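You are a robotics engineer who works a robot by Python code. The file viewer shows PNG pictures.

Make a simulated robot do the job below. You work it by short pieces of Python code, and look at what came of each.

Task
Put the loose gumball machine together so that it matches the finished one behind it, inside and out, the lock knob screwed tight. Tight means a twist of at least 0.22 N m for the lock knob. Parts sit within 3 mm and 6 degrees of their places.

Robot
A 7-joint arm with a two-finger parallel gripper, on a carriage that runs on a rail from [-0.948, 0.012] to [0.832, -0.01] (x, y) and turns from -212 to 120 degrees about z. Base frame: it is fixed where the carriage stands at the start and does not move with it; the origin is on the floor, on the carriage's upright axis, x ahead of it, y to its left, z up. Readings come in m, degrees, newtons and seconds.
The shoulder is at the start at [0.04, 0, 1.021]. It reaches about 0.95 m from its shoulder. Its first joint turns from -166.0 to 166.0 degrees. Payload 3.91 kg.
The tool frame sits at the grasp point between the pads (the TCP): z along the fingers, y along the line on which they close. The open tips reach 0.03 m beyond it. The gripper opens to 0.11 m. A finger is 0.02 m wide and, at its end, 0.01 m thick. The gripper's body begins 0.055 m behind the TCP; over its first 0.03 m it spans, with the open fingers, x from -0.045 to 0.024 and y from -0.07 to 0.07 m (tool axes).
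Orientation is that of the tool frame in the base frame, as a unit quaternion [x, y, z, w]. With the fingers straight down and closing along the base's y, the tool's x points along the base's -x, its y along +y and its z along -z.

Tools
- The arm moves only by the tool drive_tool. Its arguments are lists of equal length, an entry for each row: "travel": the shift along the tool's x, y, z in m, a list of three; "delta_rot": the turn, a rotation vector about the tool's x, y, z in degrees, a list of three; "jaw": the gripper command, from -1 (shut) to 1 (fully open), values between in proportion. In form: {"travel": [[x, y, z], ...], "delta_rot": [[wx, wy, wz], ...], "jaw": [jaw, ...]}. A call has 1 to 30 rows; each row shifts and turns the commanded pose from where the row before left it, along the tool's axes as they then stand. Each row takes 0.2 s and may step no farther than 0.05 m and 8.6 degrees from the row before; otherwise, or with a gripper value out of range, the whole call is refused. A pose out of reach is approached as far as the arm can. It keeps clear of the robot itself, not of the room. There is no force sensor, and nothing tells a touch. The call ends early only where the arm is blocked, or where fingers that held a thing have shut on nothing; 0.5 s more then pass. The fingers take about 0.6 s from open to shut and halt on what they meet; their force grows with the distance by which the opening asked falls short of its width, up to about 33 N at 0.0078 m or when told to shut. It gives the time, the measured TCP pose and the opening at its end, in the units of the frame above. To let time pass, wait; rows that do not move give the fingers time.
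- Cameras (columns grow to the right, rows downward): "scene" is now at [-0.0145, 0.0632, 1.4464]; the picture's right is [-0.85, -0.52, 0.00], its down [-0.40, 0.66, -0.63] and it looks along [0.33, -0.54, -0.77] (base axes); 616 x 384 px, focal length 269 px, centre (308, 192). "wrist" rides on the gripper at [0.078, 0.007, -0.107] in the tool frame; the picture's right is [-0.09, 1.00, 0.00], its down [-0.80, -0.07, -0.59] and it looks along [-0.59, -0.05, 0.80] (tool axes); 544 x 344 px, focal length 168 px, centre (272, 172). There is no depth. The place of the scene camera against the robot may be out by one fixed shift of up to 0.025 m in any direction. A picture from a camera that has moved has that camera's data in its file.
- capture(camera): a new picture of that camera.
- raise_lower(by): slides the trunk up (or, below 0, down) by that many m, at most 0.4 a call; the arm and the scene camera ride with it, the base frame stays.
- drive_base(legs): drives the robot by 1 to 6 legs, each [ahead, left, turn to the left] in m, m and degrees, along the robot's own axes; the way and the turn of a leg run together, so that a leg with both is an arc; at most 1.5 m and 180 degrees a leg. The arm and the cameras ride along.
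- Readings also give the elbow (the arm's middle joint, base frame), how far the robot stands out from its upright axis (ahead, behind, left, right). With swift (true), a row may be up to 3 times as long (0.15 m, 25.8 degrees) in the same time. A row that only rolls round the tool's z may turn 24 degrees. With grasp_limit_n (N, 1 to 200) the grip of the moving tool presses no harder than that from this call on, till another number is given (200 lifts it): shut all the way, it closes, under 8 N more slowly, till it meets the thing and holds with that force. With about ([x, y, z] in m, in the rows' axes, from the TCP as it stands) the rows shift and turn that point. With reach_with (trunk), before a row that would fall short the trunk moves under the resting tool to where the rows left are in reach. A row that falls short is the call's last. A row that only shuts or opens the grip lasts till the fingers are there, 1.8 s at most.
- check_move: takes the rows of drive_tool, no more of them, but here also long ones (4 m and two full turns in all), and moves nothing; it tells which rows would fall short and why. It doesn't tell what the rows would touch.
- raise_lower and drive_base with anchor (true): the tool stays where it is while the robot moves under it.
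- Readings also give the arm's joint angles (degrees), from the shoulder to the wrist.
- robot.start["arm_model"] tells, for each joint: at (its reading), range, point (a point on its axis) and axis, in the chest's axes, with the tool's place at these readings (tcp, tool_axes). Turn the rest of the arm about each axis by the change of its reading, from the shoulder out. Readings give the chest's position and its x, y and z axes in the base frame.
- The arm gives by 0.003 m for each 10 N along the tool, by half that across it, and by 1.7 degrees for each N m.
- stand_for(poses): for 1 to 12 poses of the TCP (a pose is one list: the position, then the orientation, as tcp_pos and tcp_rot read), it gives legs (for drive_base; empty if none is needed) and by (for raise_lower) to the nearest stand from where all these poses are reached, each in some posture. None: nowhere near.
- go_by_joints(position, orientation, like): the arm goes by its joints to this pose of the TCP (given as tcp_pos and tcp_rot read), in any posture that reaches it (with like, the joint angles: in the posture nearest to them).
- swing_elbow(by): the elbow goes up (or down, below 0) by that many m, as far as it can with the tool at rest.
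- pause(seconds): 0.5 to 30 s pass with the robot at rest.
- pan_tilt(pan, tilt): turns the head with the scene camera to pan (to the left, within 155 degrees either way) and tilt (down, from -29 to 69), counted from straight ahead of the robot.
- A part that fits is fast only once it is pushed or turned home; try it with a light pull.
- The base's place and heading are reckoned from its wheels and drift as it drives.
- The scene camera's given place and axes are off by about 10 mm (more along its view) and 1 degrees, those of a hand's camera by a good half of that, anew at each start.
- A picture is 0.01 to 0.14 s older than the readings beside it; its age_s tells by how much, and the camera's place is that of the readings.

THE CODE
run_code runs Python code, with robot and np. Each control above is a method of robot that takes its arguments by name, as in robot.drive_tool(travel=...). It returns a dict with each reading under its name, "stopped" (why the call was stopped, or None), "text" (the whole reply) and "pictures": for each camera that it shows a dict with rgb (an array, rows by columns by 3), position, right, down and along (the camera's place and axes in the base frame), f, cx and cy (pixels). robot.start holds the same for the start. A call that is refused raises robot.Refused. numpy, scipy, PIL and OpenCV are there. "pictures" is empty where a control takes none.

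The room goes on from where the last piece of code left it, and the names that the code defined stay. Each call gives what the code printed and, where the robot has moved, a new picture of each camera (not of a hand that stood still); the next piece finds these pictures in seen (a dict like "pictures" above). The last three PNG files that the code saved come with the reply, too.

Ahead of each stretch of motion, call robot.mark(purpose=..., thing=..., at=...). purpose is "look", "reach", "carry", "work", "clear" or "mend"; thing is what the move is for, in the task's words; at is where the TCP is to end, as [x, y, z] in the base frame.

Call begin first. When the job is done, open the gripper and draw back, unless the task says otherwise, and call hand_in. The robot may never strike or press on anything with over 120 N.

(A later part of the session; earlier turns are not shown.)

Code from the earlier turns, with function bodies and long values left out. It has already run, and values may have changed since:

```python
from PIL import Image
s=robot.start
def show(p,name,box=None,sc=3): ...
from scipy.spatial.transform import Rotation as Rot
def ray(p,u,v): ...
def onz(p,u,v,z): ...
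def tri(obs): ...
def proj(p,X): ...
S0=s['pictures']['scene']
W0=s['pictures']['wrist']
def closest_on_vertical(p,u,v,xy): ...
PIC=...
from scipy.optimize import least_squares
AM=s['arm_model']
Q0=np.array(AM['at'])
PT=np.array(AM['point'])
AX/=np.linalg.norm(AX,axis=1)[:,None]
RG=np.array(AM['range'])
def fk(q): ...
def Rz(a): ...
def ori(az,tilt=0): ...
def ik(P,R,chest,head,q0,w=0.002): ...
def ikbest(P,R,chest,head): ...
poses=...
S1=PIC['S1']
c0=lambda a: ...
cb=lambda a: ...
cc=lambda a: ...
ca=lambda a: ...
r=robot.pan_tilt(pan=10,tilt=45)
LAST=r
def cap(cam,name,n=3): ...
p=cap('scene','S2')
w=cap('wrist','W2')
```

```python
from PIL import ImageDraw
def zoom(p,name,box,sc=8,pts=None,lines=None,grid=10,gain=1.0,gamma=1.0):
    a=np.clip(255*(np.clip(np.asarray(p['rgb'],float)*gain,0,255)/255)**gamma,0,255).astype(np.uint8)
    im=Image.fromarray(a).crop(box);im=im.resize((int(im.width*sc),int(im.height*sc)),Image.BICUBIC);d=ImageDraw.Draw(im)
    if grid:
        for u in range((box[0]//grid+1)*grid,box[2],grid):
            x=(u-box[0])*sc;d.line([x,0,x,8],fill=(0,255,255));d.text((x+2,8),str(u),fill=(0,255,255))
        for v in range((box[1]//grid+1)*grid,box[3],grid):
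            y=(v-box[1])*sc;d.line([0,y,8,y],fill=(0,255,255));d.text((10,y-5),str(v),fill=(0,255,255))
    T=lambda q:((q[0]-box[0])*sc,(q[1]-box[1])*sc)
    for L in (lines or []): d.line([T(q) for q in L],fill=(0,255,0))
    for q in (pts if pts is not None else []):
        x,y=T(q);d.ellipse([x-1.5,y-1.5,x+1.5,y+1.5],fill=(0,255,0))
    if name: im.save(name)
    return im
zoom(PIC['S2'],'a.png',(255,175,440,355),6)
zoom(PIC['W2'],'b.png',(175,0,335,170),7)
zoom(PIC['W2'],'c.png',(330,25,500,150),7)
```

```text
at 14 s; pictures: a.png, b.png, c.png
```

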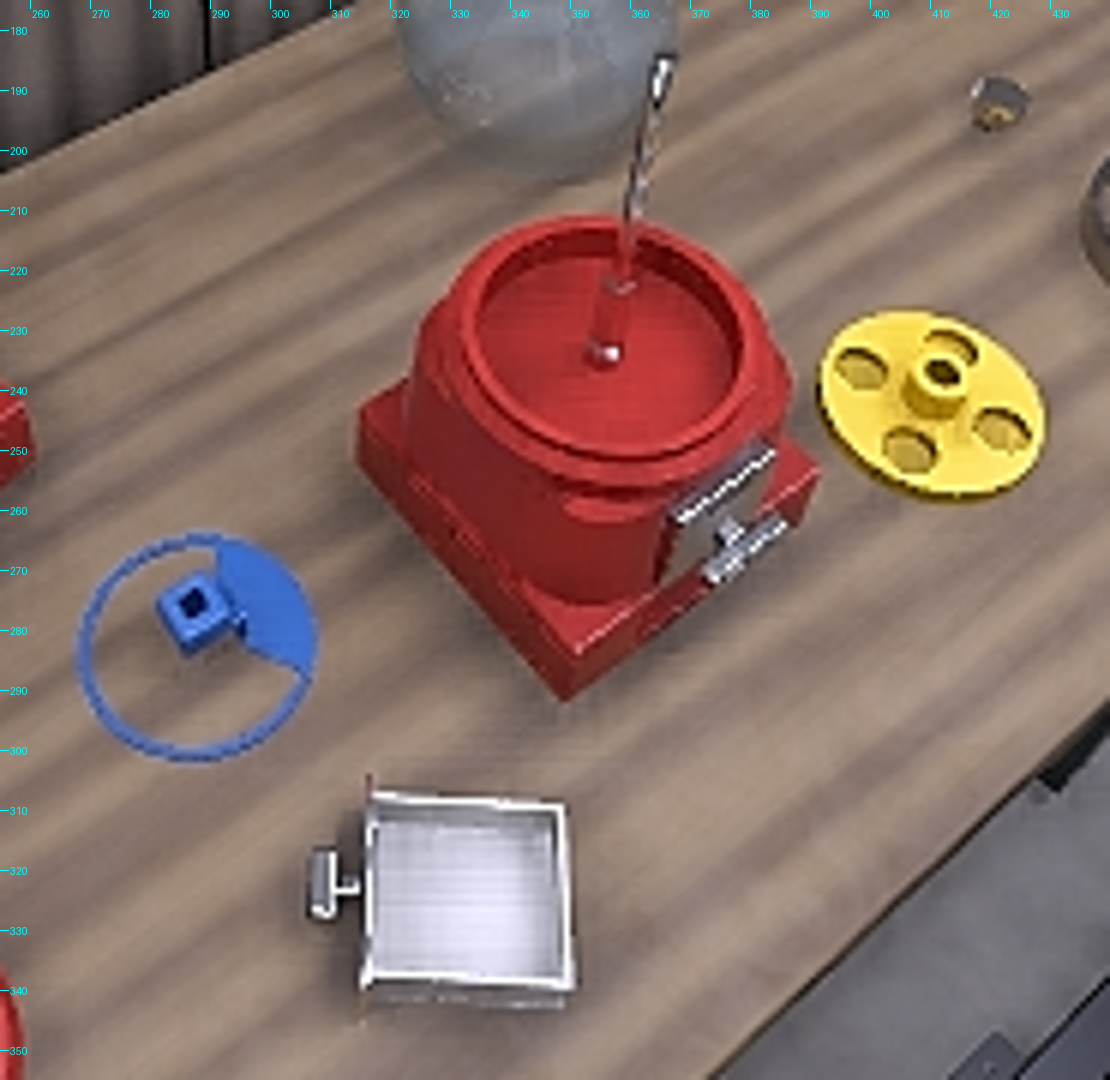

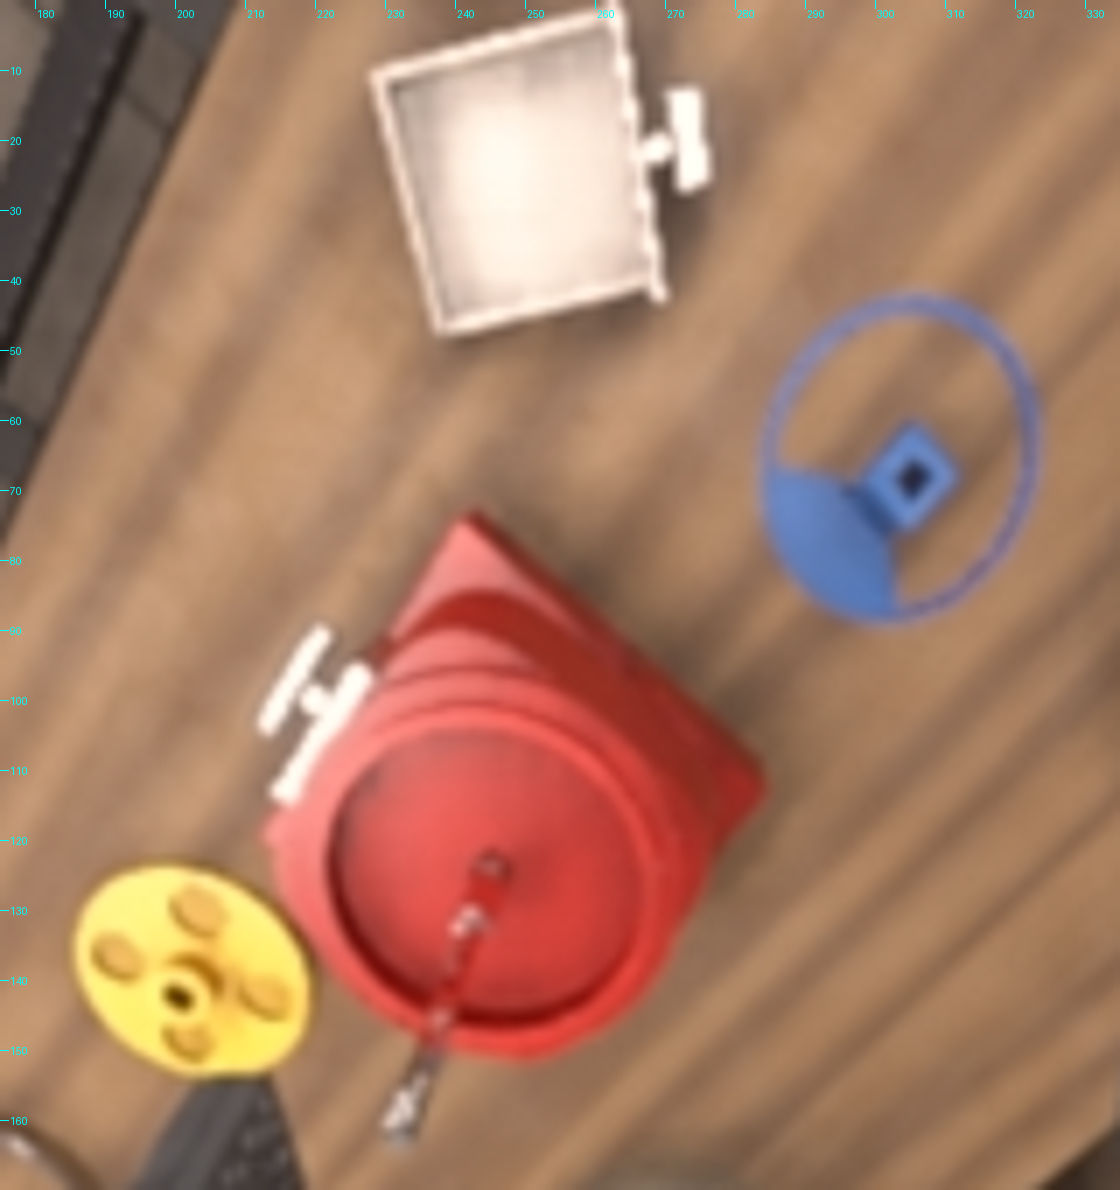

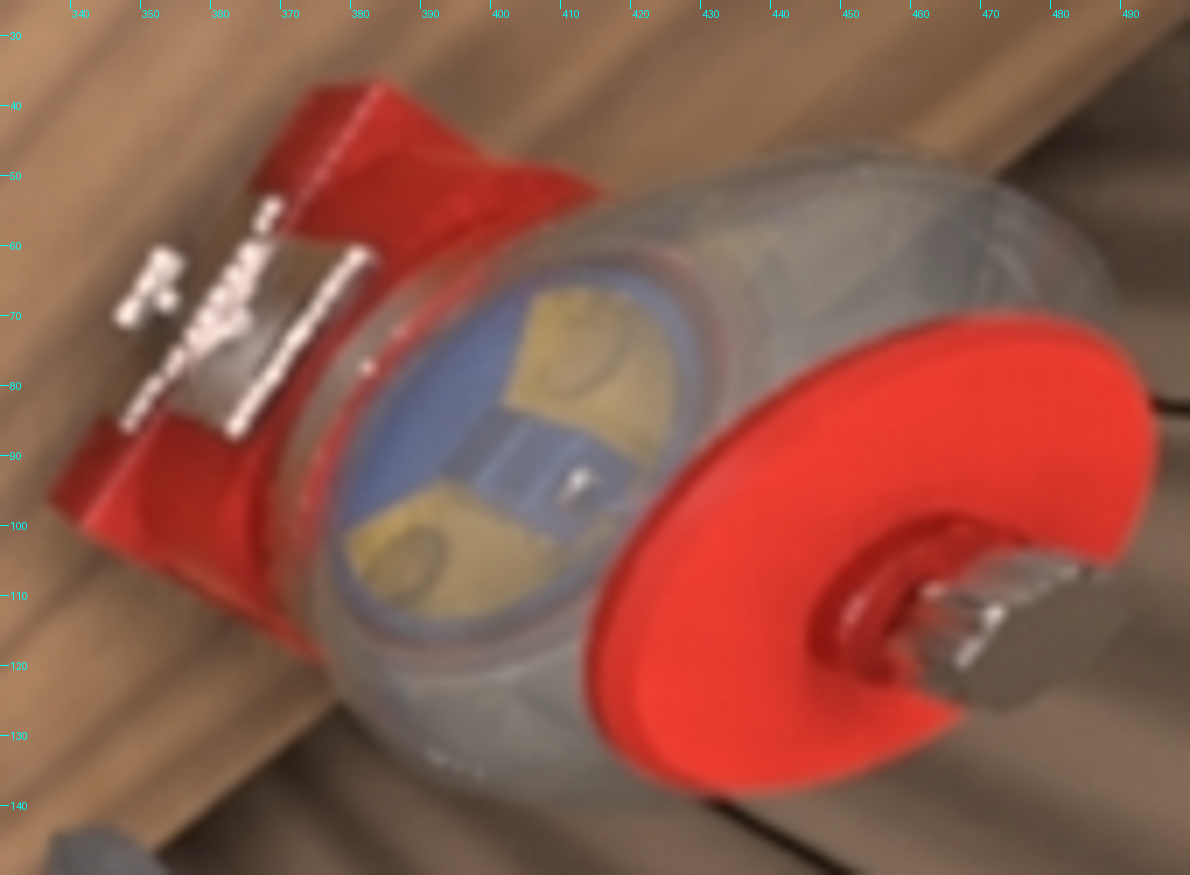

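```python
OBS=[]
def add(pic,box,sc,**kw):
    for n,(x,y) in kw.items(): OBS.append((pic,n,box[0]+x/sc,box[1]+y/sc))
add('S0',(170,20),4,wheelhub=(511,742),rodbase=(365,522),sqtop=(357,478),rodtop=(332,316),bluetop=(242,487),c1b=(403,718),knobtop=(813,762),globetop=(680,433),finknob=(229,85),f1b=(332,436))
add('S0',(0,0),1,tab2=(459,176),tab3=(216,87))
add('W0',(0,0),4,wheelhub=(138,76),rodbase=(133,452),bluetop=(390,642),c1b=(333,282),c2b=(466,493),f1b=(297,646),f2b=(432,755),tab3=(378,886))
add('S1',(190,135),6,wheelhub=(950,564),rodbase=(546,392),sqtop=(538,326),rodtop=(512,80),bluetop=(161,473),c1b=(742,640),c2b=(423,690),c1t=(745,592),c2t=(410,641),dbl=(330,757),dbr=(230,890),handle=(115,724))
add('S1',(285,120),6,knobtop=(683,433),globetop=(229,118))
add('S1',(125,90),8,finknob=(224,108),f1b=(743,792),f2b=(362,915))
add('S1',(0,0),2.5,tab1=(1243,652),tab2=(1030,333),tab3=(298,413),lidhole=(361,621))
add('S2',(255,175),6,wheelhub=(942,371),rodbase=(604,355),sqtop=(620,286),rodtop=(663,60),bluetop=(194,601),c2b=(565,701),c2t=(577,650),c1t=(819,468),c3t=(359,410),dbl=(562,806),dbr=(572,987),handle=(324,882),knobtop=(1002,92))
add('S2',(0,0),2.5,lidhole=(582,876),finknob=(485,446),tab1=(1296,539),tab2=(976,348),tab3=(297,680),f2b=(549,721),globetop=(864,415))
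add('W2',(175,0),7,wheelhub=(179,997),rodbase=(491,866),sqtop=(470,921),rodtop=(398,1132),bluetop=(912,478),c2t=(462,518),c3t=(766,795),dbr=(376,75),dbl=(441,332),handle=(688,140))
add('W2',(330,25),7,finknob=(1045,635),f1b=(48,497),f2b=(312,88))
add('W2',(0,0),2.5,tab3=(1251,66))
STN={'S0':0,'W0':0,'S1':1}
def camR(p):
    M=np.stack([p['right'],p['down'],p['along']],1);U,_,V=np.linalg.svd(M);return U@V
# nominal hand camera in the tool frame
RT0=Rot.from_quat(s['tcp_rot']).as_matrix();RTC=RT0.T@camR(W0);PTC=RT0.T@(W0['position']-np.array(s['tcp_pos']))
def toolof(p):
    R=camR(p)@RTC.T;return np.array(p['position'])-R@PTC,R
CAL={'W':np.zeros(10),'S':np.zeros(10),'shift':np.zeros(3),'st0':np.zeros(3),'st1':np.zeros(3)}
PRI={'W':[.004,.004,.006,.008,.008,.008,.01,.01,1,1],'S':[.007,.007,.012,.015,.015,.015,.01,.02,1,1],'shift':[.015]*3,'st0':[.01,.003,.02],'st1':[.004,.003,.02]}
class Cam:
    def __init__(s_,name,C=None):
        C=C or CAL;p=PIC[name];c=C[name[0]];R=camR(p);o=np.array(p['position'])+R@c[:3];R=R@Rot.from_rotvec(c[3:6]).as_matrix()
        bx,by,hd=p['rd']['robot x, y, heading']
        if name[0]=='S': o=o+Rz(hd)@C['shift']
        if name in STN:
            st=C['st%d'%STN[name]];Q=Rz(np.degrees(st[2]));b=np.array([bx,by,0]);o=b+Q@(o-b)+[st[0],st[1],0];R=Q@R
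        if 'n'+name in C:
            n=C['n'+name];o=o+n[:3];R=R@Rot.from_rotvec(n[3:6]).as_matrix()
        s_.o=o;s_.R=R;s_.f=p['f']*(1+c[6]);s_.k=c[7];s_.c=np.array([p['cx']+c[8],p['cy']+c[9]])
    def proj(s_,X):
        Y=(np.asarray(X,float)-s_.o)@s_.R;x=Y[...,:2]/np.maximum(Y[...,2:],1e-3)
        return s_.c+s_.f*x*(1+s_.k*np.minimum((x**2).sum(-1,keepdims=True),5))
    def ray(s_,u,v):
        xd=(np.array([u,v])-s_.c)/s_.f;x=xd
        for i in range(8): x=xd/(1+s_.k*(x@x))
        d=s_.R@np.r_[x,1];return s_.o,d/np.linalg.norm(d)
    def onz(s_,u,v,z):
        o,d=s_.ray(u,v);return o+d*(z-o[2])/d[2]
def pack(D): return np.concatenate([np.ravel(v) for v in D.values()])
def unpack(x,D):
    o={};i=0
    for k,v in D.items(): o[k]=x[i:i+len(v)];i+=len(v)
    return o
PTS={}
def ba():
    global CAL,PTS
    names=sorted({o[1] for o in OBS})
    for n in names:
        if n not in PTS: PTS[n]=tri([(PIC[a],u,v) for a,b,u,v in OBS if b==n])[0]
    D={**CAL,**PTS}
    def f(x):
        C=unpack(x,D);cs={n:Cam(n,C) for n in {o[0] for o in OBS}}
        r=[(cs[a].proj(C[n])-[u,v])/0.5 for a,n,u,v in OBS]
        return np.concatenate(r+[C[k]/np.array(PRI[k]) for k in CAL])
    o=least_squares(f,pack(D),loss='soft_l1',f_scale=2,x_scale='jac');C=unpack(o.x,D);sd=unpack(np.sqrt(np.diag(np.linalg.inv(o.jac.T@o.jac))),D)
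    CAL={k:C[k] for k in CAL};PTS={k:C[k] for k in PTS}
    for k in D: print(k,C[k],sd[k])
    res=o.fun[:2*len(OBS)].reshape(-1,2)*0.5;print('rms',res.std(),[(OBS[i][:2],res[i].round(1)) for i in range(len(OBS)) if np.linalg.norm(res[i])>1])
ba()
print(PTC,toolof(PIC['W2']))
```

```text
Traceback (most recent call last):
  File "code10", line 65, in <module>
    ba()
    ~~^^
  File "code10", line 61, in ba
    o=least_squares(f,pack(D),loss='soft_l1',f_scale=2,x_scale='jac');C=unpack(o.x,D);sd=unpack(np.sqrt(np.diag(np.linalg.inv(o.jac.T@o.jac))),D)
  File "code10", line 58, in f
    C=unpack(x,D);cs={n:Cam(n,C) for n in {o[0] for o in OBS}}
                        ~~~^^^^^
  File "code10", line 29, in __init__
    bx,by,hd=p['rd']['robot x, y, heading']
             ~~~~~~~^^^^^^^^^^^^^^^^^^^^^^^
KeyError: 'robot x, y, heading'
at 14 s; pictures: none, as the robot has not moved
```

```python
PIC['S1']['rd']['robot x, y, heading']=[0.5463,-0.007,-0.1]
ba()
print(PTC,toolof(PIC['W2']))
```

```text
W [-0.0008  0.     -0.0003  0.0085  0.0066 -0.0102 -0.0057 -0.0002  0.2421 -0.3306] [0.0031 0.0034 0.005  0.0045 0.004  0.0046 0.0065 0.0024 0.7499 0.7753]
S [ 0.0172 -0.0013  0.0108  0.0035  0.0072  0.0027  0.0024 -0.002  -0.1216 -0.126 ] [0.0032 0.0056 0.008  0.0039 0.0051 0.0044 0.0072 0.0098 0.9261 0.9241]
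shift [-0.0003  0.0022 -0.0017] [0.0033 0.0032 0.0089]
st0 [ 0.0006  0.0014 -0.0013] [0.0067 0.0027 0.0033]
st1 [-0.     -0.0016  0.0029] [0.0036 0.0027 0.0021]
bluetop [ 0.622  -0.4725  0.7799] [0.0028 0.005  0.0094]
c1b [ 0.3533 -0.3495  0.7443] [0.0038 0.0042 0.0097]
c1t [ 0.3514 -0.3489  0.7903] [0.0041 0.004  0.0097]
c2b [ 0.5057 -0.35    0.7445] [0.0026 0.0037 0.0098]
c2t [ 0.506  -0.3502  0.7912] [0.0026 0.0036 0.0094]
c3t [ 0.5018 -0.5067  0.7847] [0.0037 0.006  0.0113]
dbl [ 0.5468 -0.3113  0.7673] [0.0024 0.0031 0.0096]
dbr [ 0.5904 -0.2585  0.766 ] [0.0022 0.0026 0.0097]
f1b [ 0.6338 -0.6055  0.7452] [0.0035 0.0072 0.0104]
f2b [ 0.7814 -0.5661  0.7462] [0.0041 0.0064 0.0102]
finknob [ 0.7271 -0.6617  1.0468] [0.004  0.0075 0.0072]
globetop [ 0.2644 -0.6465  0.8699] [0.0053 0.0074 0.0086]
handle [ 0.643  -0.3472  0.7633] [0.0025 0.0035 0.0097]
knobtop [ 0.0487 -0.463   0.7706] [0.0074 0.0058 0.0096]
lidhole [ 0.8184 -0.3994  0.768 ] [0.0042 0.0046 0.0101]
rodbase [ 0.4302 -0.4252  0.8631] [0.0032 0.0044 0.0083]
rodtop [ 0.4296 -0.4273  1.0422] [0.0032 0.0043 0.0066]
sqtop [ 0.4292 -0.4251  0.9083] [0.0032 0.0044 0.0079]
tab1 [-0.1402 -0.2007  0.7437] [0.0108 0.0054 0.0116]
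tab2 [-0.1492 -0.7763  0.7433] [0.0103 0.0102 0.0106]
tab3 [ 0.9909 -0.7854  0.7448] [0.0073 0.01   0.0112]
wheelhub [ 0.2502 -0.3534  0.7783] [0.0049 0.0039 0.0092]
rms 0.30559693151277173 [(('S0', 'f1b'), array([-1.1,  0.5])), (('S0', 'tab3'), array([ 1.3, -0.6])), (('S2', 'rodtop'), array([ 0. , -1.1]))]
[ 0.0779  0.0068 -0.107 ] (array([ 0.5358, -0.4319,  1.1822]), array([[ 0.7232,  0.6907, -0.001 ],
       [ 0.6907, -0.7232, -0.0001],
       [-0.0008, -0.0006, -1.    ]]))
at 14 s; pictures: none, as the robot has not moved
```

```python
from scipy.spatial.transform import Slerp
def rv(Ra,Rb): return Rot.from_matrix(Ra.T@Rb).as_rotvec(degrees=True)
def mix(a,b,t): return (a[0]+(b[0]-a[0])*t, a[1]@Rot.from_rotvec(rv(a[1],b[1])*t,degrees=True).as_matrix())
def plan(start,wps,v=0.035,w=7.5,acc=0.4,blend=0.04):
    "wps: (P,R[,v[,blend]]); corners are rounded; returns one pose per row"
    K=[start]+[(np.array(x[0],float),x[1]) for x in wps];V=[x[2] if len(x)>2 and x[2] else v for x in wps];B=[x[3] if len(x)>3 else blend for x in wps]
    n=len(wps);L=[max(np.linalg.norm(K[i+1][0]-K[i][0]),np.linalg.norm(rv(K[i][1],K[i+1][1]))*0.002,1e-6) for i in range(n)]
    D=[start];DV=[]
    for i in range(n):
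        t0=0 if i==0 else min(.5,B[i-1]/L[i]);t1=1 if i==n-1 else 1-min(.5,B[i]/L[i])
        for t in np.linspace(t0,t1,101)[1:]: D.append(mix(K[i],K[i+1],t));DV.append(V[i])
        if i<n-1:
            a=D[-1];c=mix(K[i+1],K[i+2],min(.5,B[i]/L[i+1]))
            for t in np.linspace(0,1,31)[1:]: D.append(mix(mix(a,K[i+1],t),mix(K[i+1],c,t),t));DV.append(V[i]+(V[i+1]-V[i])*t)
    dl=np.array([np.linalg.norm(D[i+1][0]-D[i][0]) for i in range(len(DV))]);da=np.array([np.linalg.norm(rv(D[i][1],D[i+1][1])) for i in range(len(DV))])
    ds=np.maximum(np.maximum(dl/0.035,da/max(w,7.5)),1e-9);lim=ds/np.maximum(np.maximum(dl/np.array(DV),da/w),1e-9)
    sp=np.r_[0,np.minimum(lim[1:],lim[:-1]),0]
    for i in range(len(ds)): sp[i+1]=min(sp[i+1],np.sqrt(sp[i]**2+2*acc*ds[i]))
    for i in range(len(ds))[::-1]: sp[i]=min(sp[i],np.sqrt(sp[i+1]**2+2*acc*ds[i]))
    T=np.r_[0,np.cumsum(2*ds/np.maximum(sp[1:]+sp[:-1],1e-6))];N=max(1,int(np.ceil(T[-1])));out=[]
    for t in np.linspace(0,T[-1],N+1)[1:]:
        i=min(np.searchsorted(T,t,'right')-1,len(ds)-1);out.append(mix(D[i],D[i+1],np.clip((t-T[i])/(T[i+1]-T[i]),0,1)))
    out[-1]=K[-1];return out
def rows(start,ps):
    tr=[];dr=[];a=start
    for b in ps: tr.append((a[1].T@(b[0]-a[0])).tolist());dr.append(rv(a[1],b[1]).tolist());a=b
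    return tr,dr
J=lambda g: float(np.clip(2*g/0.11-1,-1,1))
def meas(r=None):
    r=r or LAST;return np.array(r['tcp_pos']),Rot.from_quat(r['tcp_rot']).as_matrix()
def report():
    P,R=meas();print('t',LAST['t'],'stop',LAST['stopped'],'tcp',P,'err mm',((P-CMD[0])*1e3).round(1),'rot err(base)',(CMD[1]@rv(CMD[1],R)).round(2),'gap',LAST['finger_gap'],'q',LAST['joint angles'],'chest',LAST['chest position'])
def chk(wps,start=None,**k):
    st=start or CMD;ps=plan(st,wps,**k)
    if len(ps)>30: ps=[ps[i] for i in np.linspace(0,len(ps)-1,30).round().astype(int)]
    tr,dr=rows(st,ps);r=robot.check_move(travel=tr,delta_rot=dr,jaw=[J(GAP)]*len(tr));print(len(tr),r['text']);return r
def go(wps,gap=None,gspan=(0,0.7),extra={},**k):
    global CMD,LAST,GAP
    ps=plan(CMD,wps,**k);n=len(ps);g1=GAP if gap is None else gap
    gs=GAP+(g1-GAP)*np.clip((np.arange(1,n+1)/n-gspan[0])/(gspan[1]-gspan[0]),0,1)
    for i in range(0,n,30):
        tr,dr=rows(CMD,ps[i:i+30]);LAST=robot.drive_tool(travel=tr,delta_rot=dr,jaw=[J(g) for g in gs[i:i+30]],**extra)
        CMD=ps[i:i+30][-1];GAP=gs[i:i+30][-1]
        if LAST['stopped']: print(LAST['text']);break
    print(n,'rows',end=' ');report();return LAST
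def grip(gap,**extra):
    global LAST,GAP
    LAST=robot.drive_tool(travel=[[0,0,0]],delta_rot=[[0,0,0]],jaw=[J(gap)],**extra);GAP=gap;report()
def capw(name,n=3):
    p=cap('wrist',name,n);p['cmd']=CMD;P,R=toolof(p);print(name,'cam-derived err mm',((P-CMD[0])*1e3).round(1),(CMD[1]@rv(CMD[1],R)).round(2));return p
def both(i):
    capw('W%s'%i);cap('scene','S%s'%i)['cmd']=CMD
PTC=np.array([0.078,0.007,-0.107])
GAP=0.11;CMD=((meas()[0]+toolof(PIC['W2'])[0])/2,meas()[1])
wp=[([0.675,-0.375,1.13],ori(-39.5,-20))]
chk(wp)
print(Cam('S2').ray(255+748/6,175+552/6))
def tri2(obs):
    A=np.zeros((3,3));b=np.zeros(3);rs=[]
    for n,u,v in obs:
        o,d=Cam(n).ray(u,v);M=np.eye(3)-np.outer(d,d);A+=M;b+=M@o;rs.append((o,M))
    x=np.linalg.solve(A,b);return x,[round(float(np.linalg.norm(M@(x-o))),4) for o,M in rs]
print('crank',tri2([('S2',255+748/6,175+552/6),('W2',175+293/7,680/7)]),'plate top',tri2([('S2',255+725/6,175+487/6),('W2',175+320/7,735/7)]))
```

```text
14 every row is in reach
(array([ 0.7922, -0.1566,  1.4484]), array([-0.4877, -0.2332, -0.8413]))
crank (array([ 0.4261, -0.3317,  0.8168]), [0.0001, 0.0001]) plate top (array([ 0.4253, -0.3515,  0.8427]), [0.0005, 0.0005])
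at 14 s; pictures: scene, wrist
```

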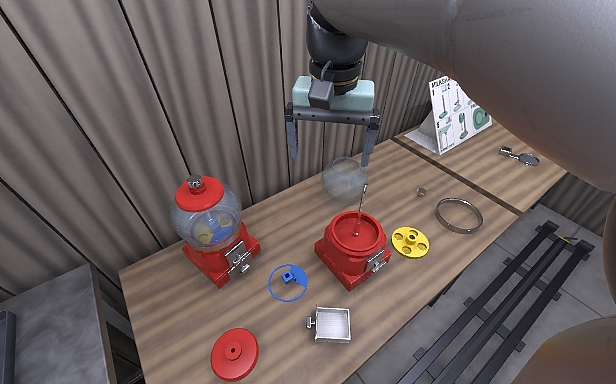

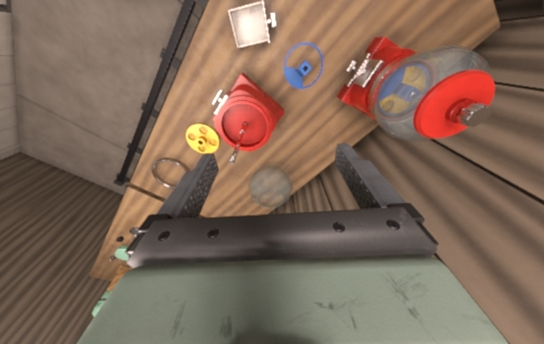

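```python
robot.mark(purpose='reach',thing='coin drawer',at=[0.653,-0.355,0.78])
go([([0.675,-0.375,1.12],ori(-39.5,-6))])
both(3)
LAST=robot.raise_lower(by=-0.18);print(LAST['text'])
CMD=(CMD[0]+[0,0,-0.18],CMD[1]);report()
both(4)
show(PIC['W3'],'a.png',None,2.5);show(PIC['W4'],'b.png',None,2.5);show(PIC['S4'],'c.png',None,2.5)
```

```text
14 rows t 17.0 stop None tcp [ 0.675  -0.3743  1.121 ] err mm [0.  0.7 1. ] rot err(base) [-0.09 -0.   -0.05] gap 0.1101 q [-43.6, -5.8, 2.2, 114.4, -4.4, 75.2, 130.5] chest [0.722, -0.0086, 1.0205]
W3 cam-derived err mm [-1.  -0.4 -0.6] [-0.1  -0.04 -0.19]
t: 19.2
tcp_pos: [0.6741, -0.3745, 1.0981]
tcp_rot: [0.94, -0.338, -0.049, -0.017]
finger_gap: 0.1101
joint angles: [-45.3, -5.8, 0.7, 114.5, -4.6, 75.2, 130.6]
elbow: [0.6941, -0.0365, 1.379]
trunk travel left (down, up): [-0.443, 0.147]
robot x, y, heading: [0.721, -0.0087, -136.2]
stands out: [1.425, 0.311, 0.347, 1.399]
chest position: [0.7213, -0.0088, 0.9971]
chest axes: [[-0.723, -0.6909, 0.0], [0.6909, -0.723, 0.0], [0.0, 0.0, 1.0]]
head pan, tilt: [9.9, 45.0]
stopped: the arm was blocked (the scanner: something stands in the trunk's way); the commanded pose is now the measured one
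t 19.2 stop the arm was blocked (the scanner: something stands in the trunk's way); the commanded pose is now the measured one tcp [ 0.6741 -0.3745  1.0981] err mm [ -0.9   0.5 158.1] rot err(base) [-0.09 -0.   -0.05] gap 0.1101 q [-45.3, -5.8, 0.7, 114.5, -4.6, 75.2, 130.6] chest [0.7213, -0.0088, 0.9971]
W4 cam-derived err mm [ -1.1   1.2 156.2] [-0.04 -0.13 -0.24]
at 19 s; pictures: scene, wrist, a.png, b.png, c.png
```

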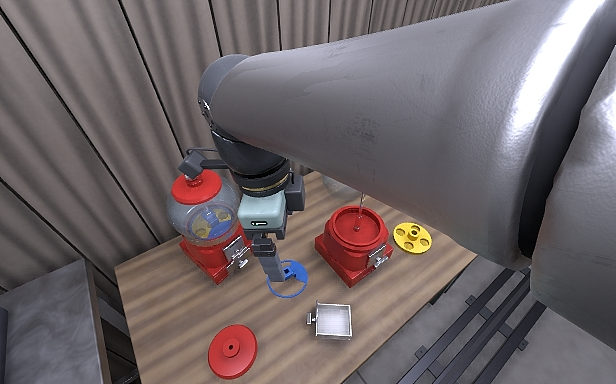

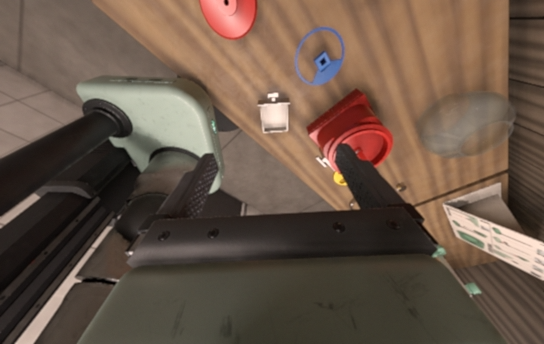

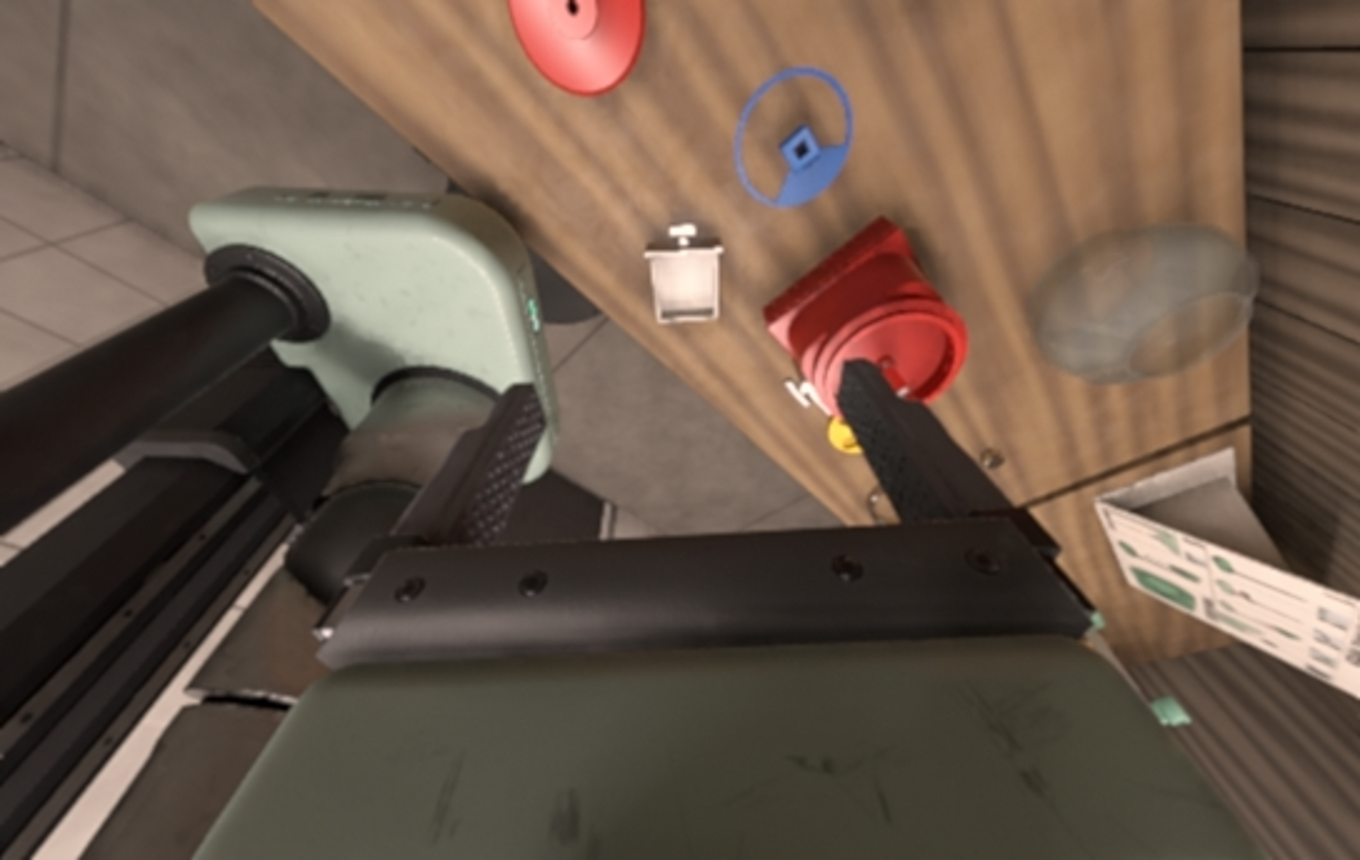

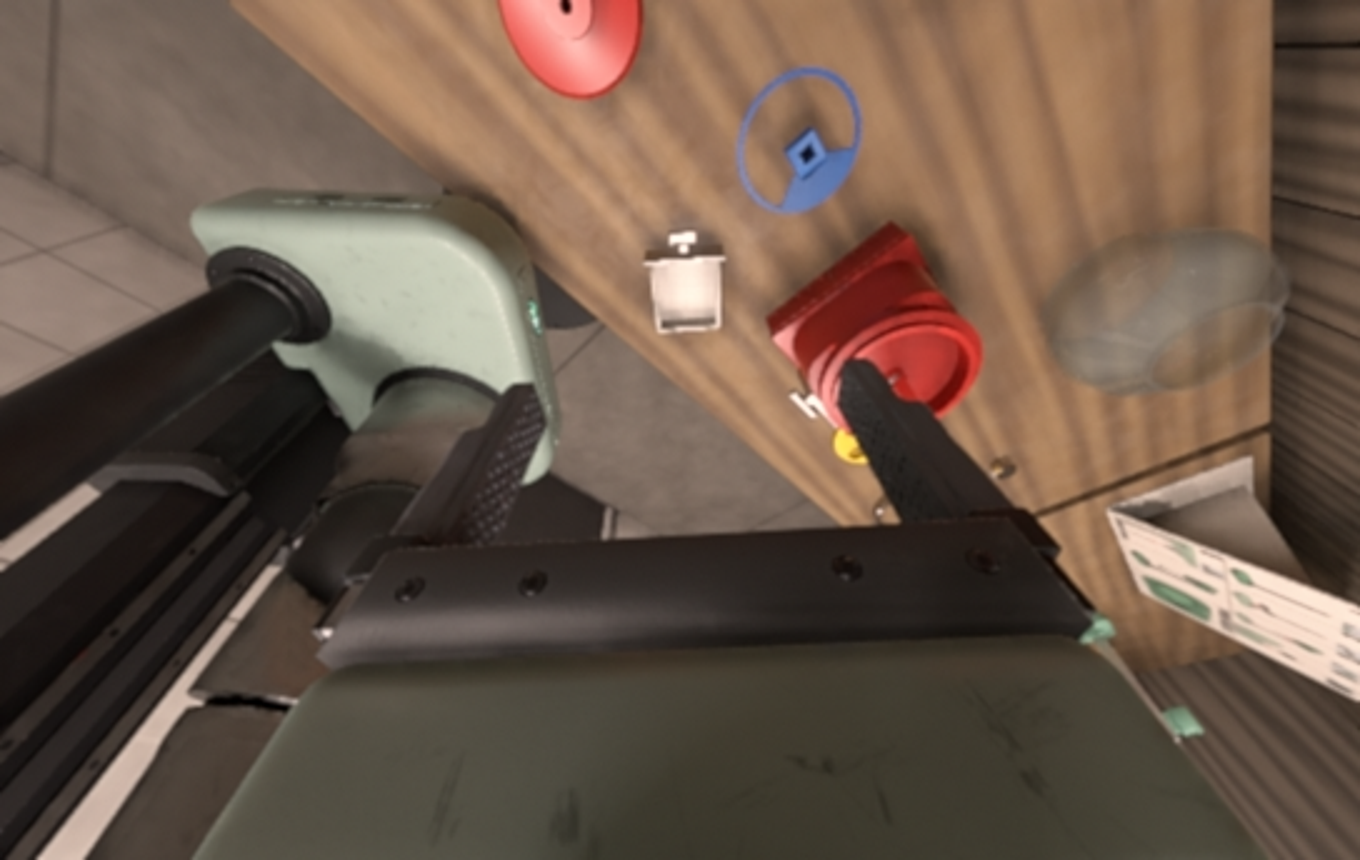

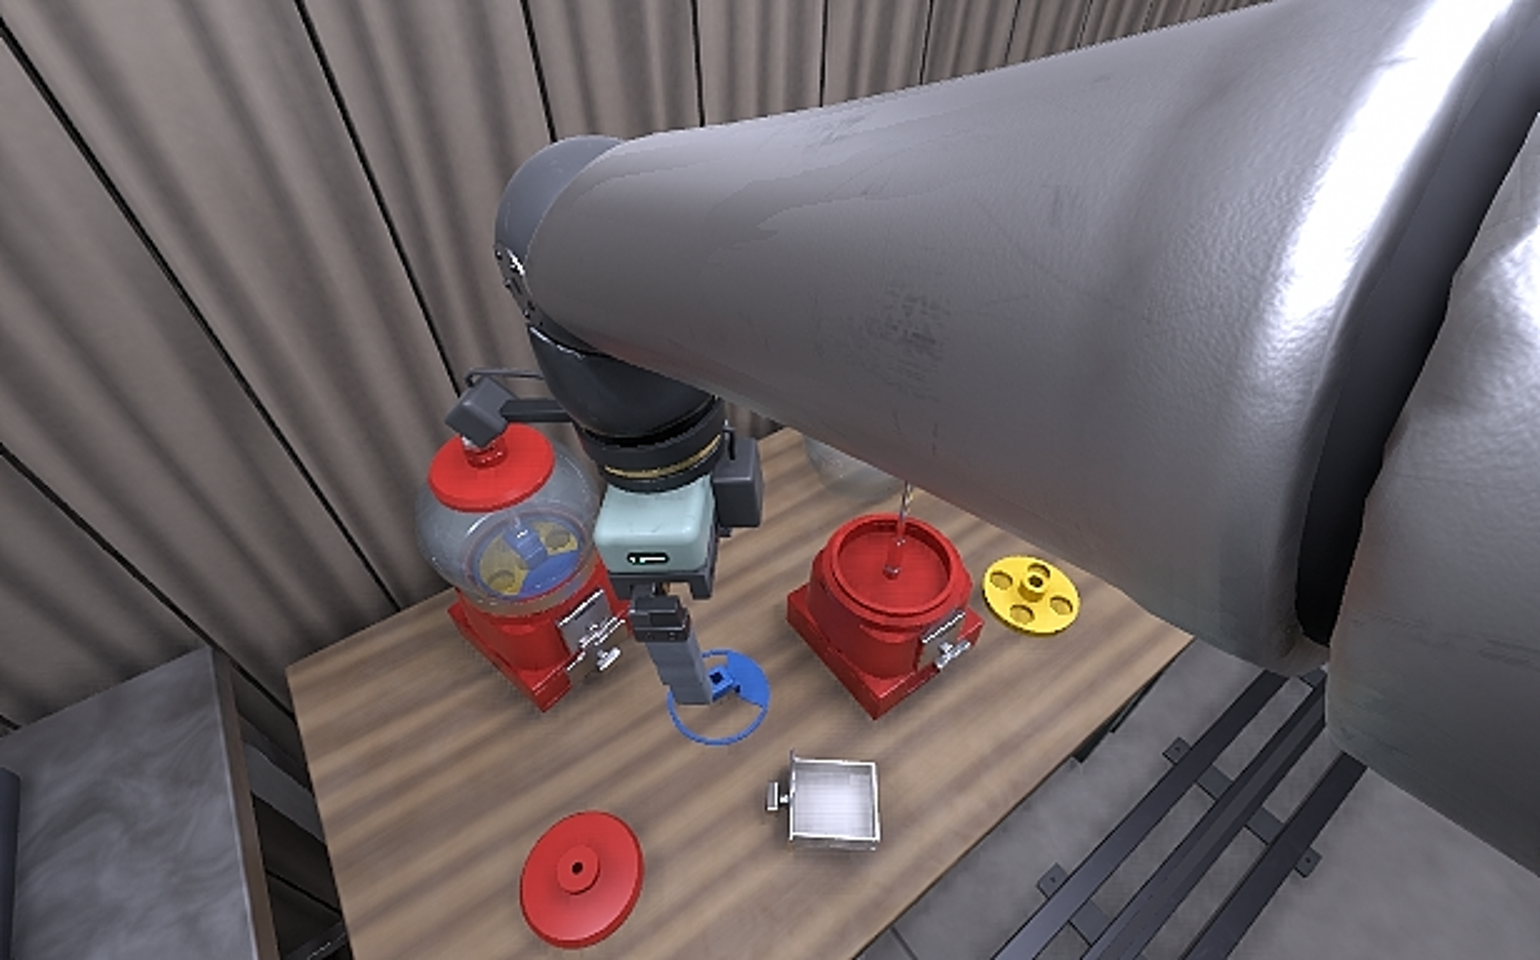

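```python
CMD=(np.array([0.6745,-0.3745,1.097]),CMD[1]);PIC['W4']['cmd']=CMD;PIC['S4']['cmd']=CMD
def sim(wps,q=None,chest=None,start=None,every=4,head=None):
    q=np.array(LAST['joint angles'] if q is None else q,float);chest=np.array(LAST['chest position'] if chest is None else chest);hd=LAST['robot x, y, heading'][2] if head is None else head
    ps=plan(start or CMD,wps,v=0.02,w=4)
    for i,(P,R) in enumerate(ps):
        Pc=Rz(-hd)@(P-chest);Rc=Rz(-hd)@R;q0=q.copy()
        def f(q):
            p,r,_=fk(q);return np.r_[(p-Pc)*30,Rot.from_matrix(r@Rc.T).as_rotvec()*6,np.radians(q-q0)*0.05,np.radians(q[2])*0.015]
        o=least_squares(f,np.clip(q,RG[:,0]+.01,RG[:,1]-.01),bounds=(RG[:,0],RG[:,1]),x_scale=50);q=o.x
        if i%every==0 or i==len(ps)-1: print(P,q.round(),round(np.linalg.norm(o.fun[:6]),3))
    return q
wp=[([0.653,-0.355,0.78],ori(-39.5,-33),None,0),([0.65,-0.35,0.85],ori(-39.5,-33)),([0.47,-0.235,0.85],ori(90,-33)),([0.429,-0.236,0.79],ori(90,-33)),([0.429,-0.32,0.79],ori(90,-33))]
sim(wp,every=6);print()
sim(wp,chest=[0.722,-0.0086,1.14],every=6)
r=chk(wp)
```

```text
[ 0.674  -0.3741  1.09  ] [-45.  -6.   1. 115.  -5.  75. 131.] 0.0
[ 0.666  -0.3668  0.9723] [-47.   5.   2. 126. -14.  62. 140.] 0.0
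[ 0.658  -0.3595  0.8531] [-52.  22.  -0. 129. -24.  51. 154.] 0.0
[ 0.6502 -0.3512  0.8259] [-54.  28.  -2. 129. -28.  51. 159.] 0.0
[ 0.6163 -0.3285  0.85  ] [-54.  19.  -3. 140. -46.  44. 151.] 0.0
[ 0.5831 -0.3072  0.85  ] [-44.  15.   3. 147. -65.  37. 143.] 0.59
[ 0.5498 -0.286   0.85  ] [ -4.  13.  30. 147. -73.  31. 114.] 1.821
[ 0.5165 -0.2647  0.85  ] [ 52.  17.  62. 147. -58.  13.  49.] 2.233
[ 0.4813 -0.2435  0.8471] [ 86.  48.  81. 147. -66.  23.   8.] 1.403
[ 0.429  -0.2745  0.79  ] [  79.   60.   68.  145. -108.   23.   29.] 0.0
[ 0.429 -0.32   0.79 ] [  70.   60.   68.  141. -111.   24.   38.] 0.0

[ 0.674  -0.3741  1.09  ] [-46.   4.   1. 129.  -7.  51. 134.] 0.0
[ 0.666  -0.3668  0.9723] [-51.  22.  -2. 132. -19.  38. 148.] 0.0
[ 0.658  -0.3595  0.8531] [-59.  44.  -8. 127. -26.  31. 160.] 0.0
[ 0.6502 -0.3512  0.8259] [-61.  51.  -9. 124. -28.  33. 164.] 0.0
[ 0.6163 -0.3285  0.85  ] [-72.  47. -21. 137. -51.  19. 166.] 0.0
[ 0.5831 -0.3072  0.85  ] [-101.   70.  -52.  147.  -52.  -21.  155.] 0.068
[ 0.5498 -0.286   0.85  ] [-100.   86.  -59.  147.  -47.  -44.  133.] 1.324
[ 0.5165 -0.2647  0.85  ] [-80. 109. -68. 147. -38. -93.  99.] 1.846
[ 0.4813 -0.2435  0.8471] [ -56.  106.  -66.  147.  -40. -115.   53.] 0.836
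[ 0.429  -0.2745  0.79  ] [ -50.  102.  -61.  137.  -38. -105.   42.] 0.0
[ 0.429 -0.32   0.79 ] [-53.  96. -60. 133. -40. -97.  46.] 0.0
30 would fall short: row 16, 17, 18, 19, 20, 21, 22, 23, 24, 25, 26, 27, 28, 29, 30 (row 16: joint 4 at its end (1 is at the shoulder); short by 0.014 m and 7.0 degrees; another posture of the arm reaches the last pose; with reach_with the robot looks for a place from which the rows are in reach)
at 19 s; pictures: scene, wrist
```

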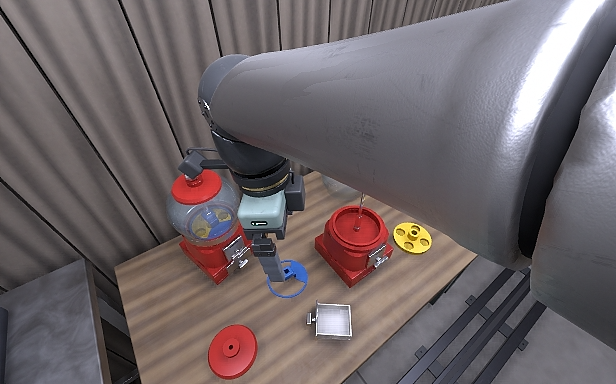

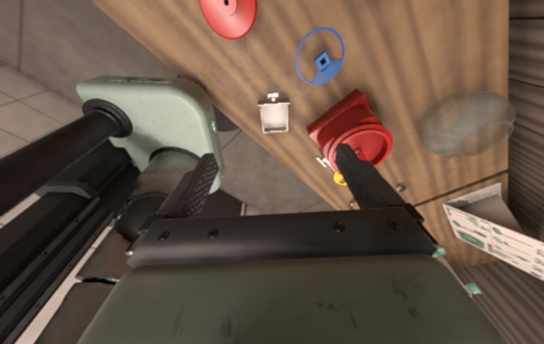

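```python
robot.mark(purpose='reach',thing='coin drawer',at=[0.653,-0.355,0.78])
go([([0.675,-0.374,0.93],ori(-39.5,-20))],gap=0.06,gspan=(0,1))
both(5)
go([([0.672,-0.371,0.825],ori(-39.5,-33))],gap=0.046,gspan=(0,1))
both(6)
show(PIC['W5'],'a.png',None,2.5);show(PIC['W6'],'b.png',None,2.5);show(PIC['S6'],'c.png',None,2.5)
```

```text
8 rows t 21.1 stop None tcp [ 0.6757 -0.3743  0.9294] err mm [ 0.7 -0.3 -0.6] rot err(base) [ 0.09 -0.07 -0.3 ] gap 0.0599 q [-48.0, 11.9, 4.2, 125.9, -17.4, 58.3, 147.0] chest [0.7213, -0.0087, 0.9972]
W5 cam-derived err mm [ 0.4  0.8 -1.5] [ 0.18  0.15 -0.33]
6 rows t 22.9 stop None tcp [ 0.6724 -0.3724  0.8245] err mm [ 0.4 -1.4 -0.5] rot err(base) [-0.12 -0.01  0.05] gap 0.0451 q [-54.2, 30.3, 1.5, 124.4, -27.0, 54.4, 160.4] chest [0.7213, -0.0088, 0.9972]
W6 cam-derived err mm [ 0.4 -0.9 -0.5] [-0.09 -0.08 -0.12]
at 23 s; pictures: scene, wrist, a.png, b.png, c.png
```

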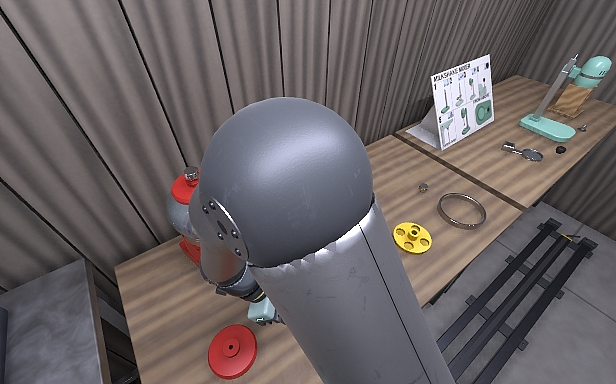

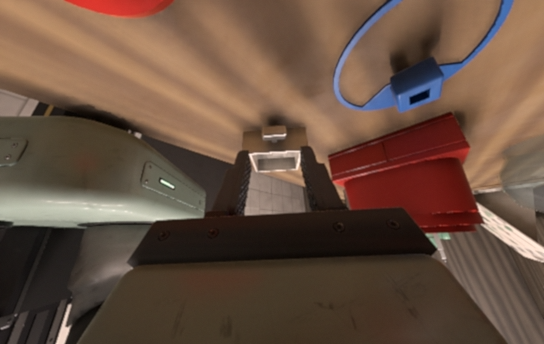

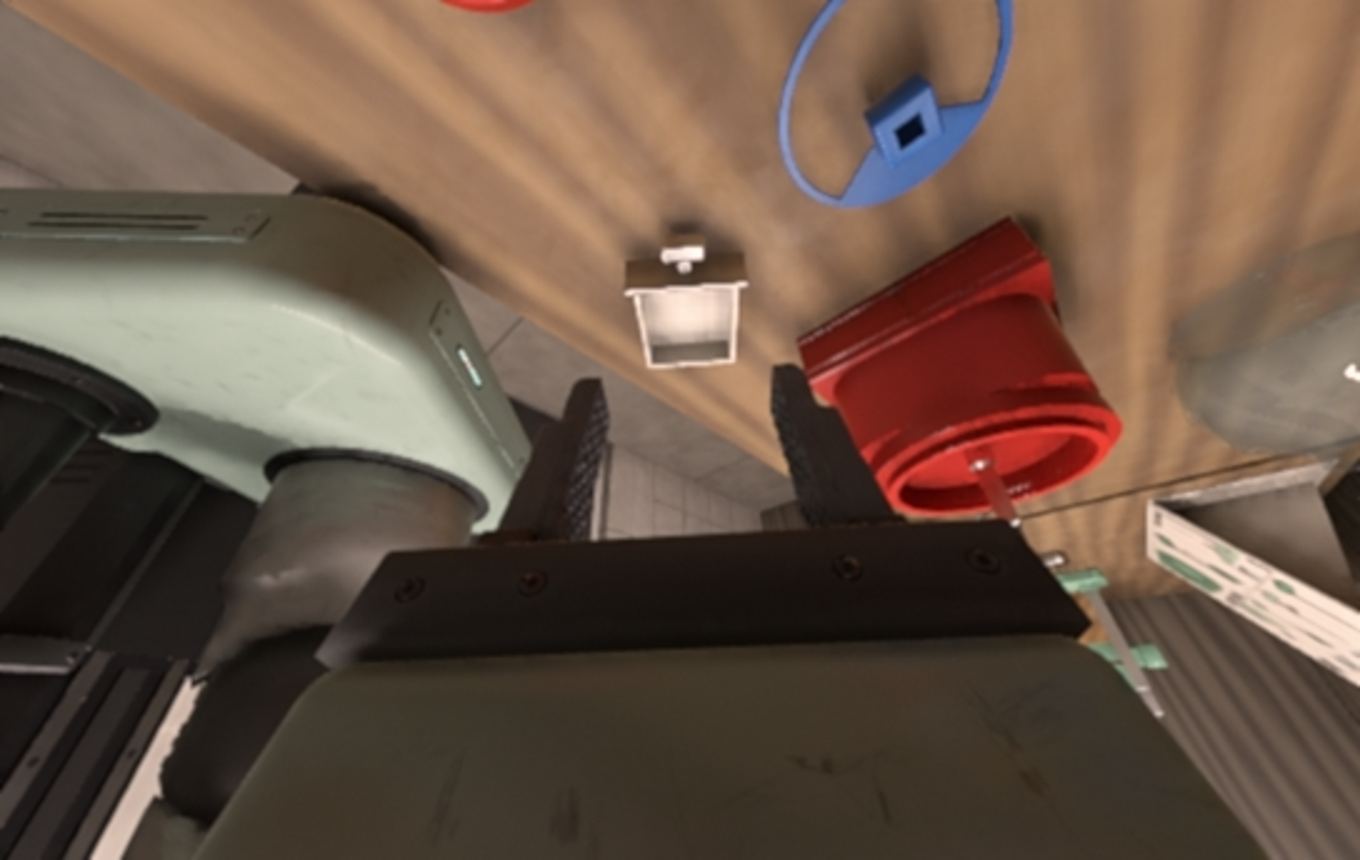

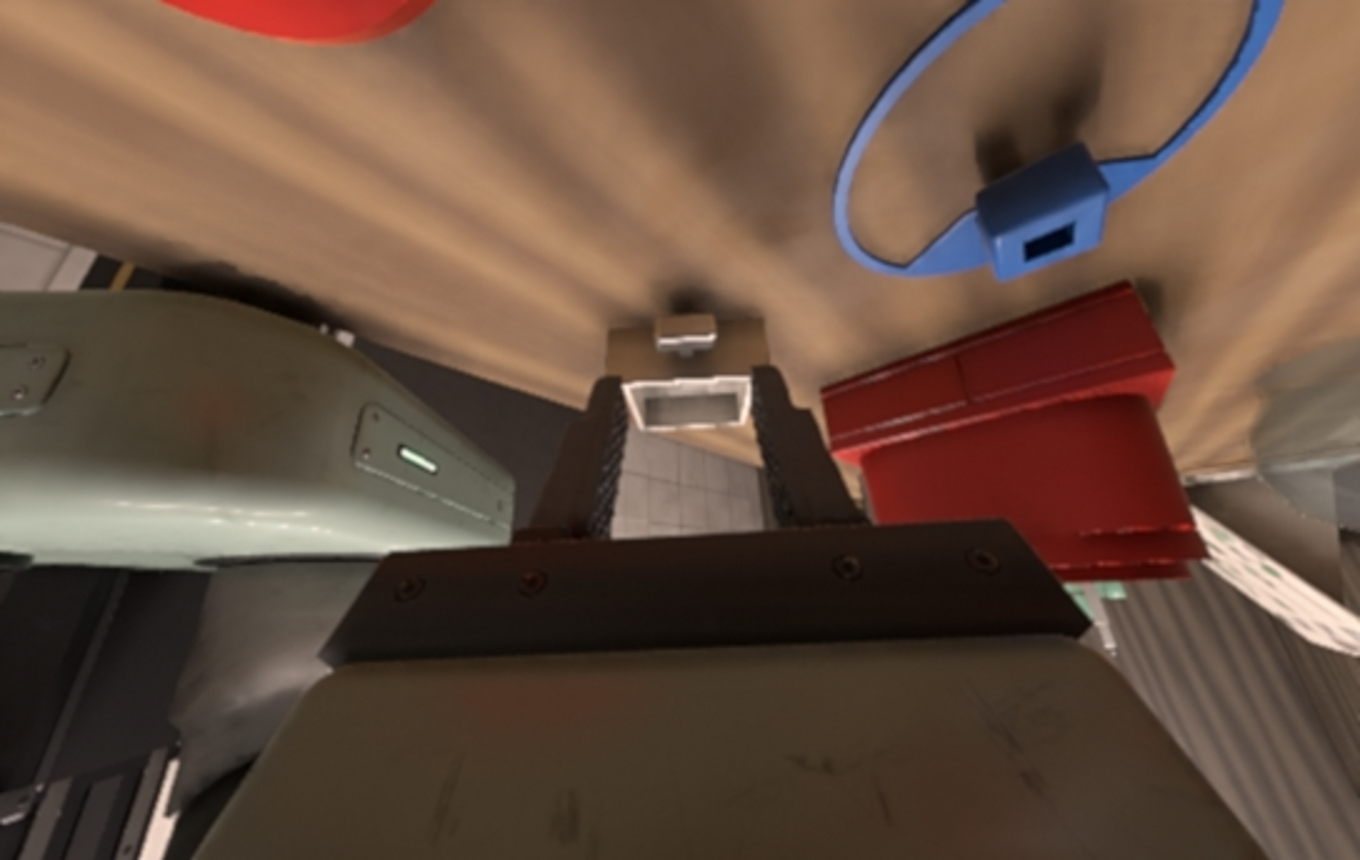

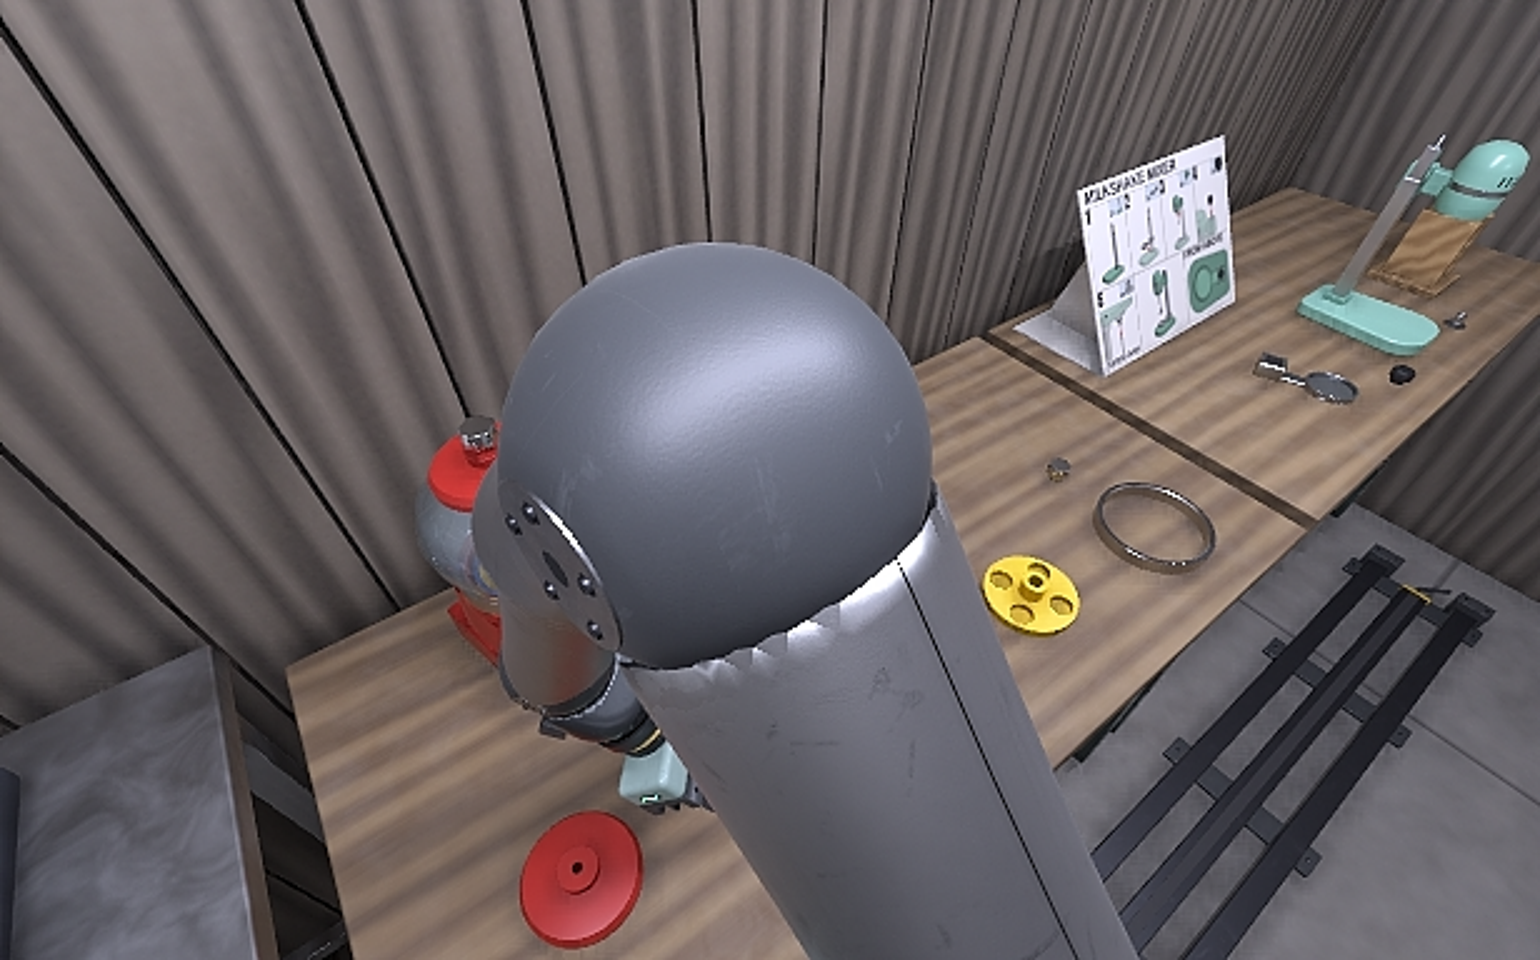

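```python
zoom(PIC['W3'],'a.png',(195,0,395,175),6)
zoom(PIC['W5'],'b.png',(225,0,455,215),6)
zoom(PIC['W6'],'c.png',(225,110,345,195),10,gamma=0.8)
```

```text
at 23 s; pictures: a.png, b.png, c.png
```

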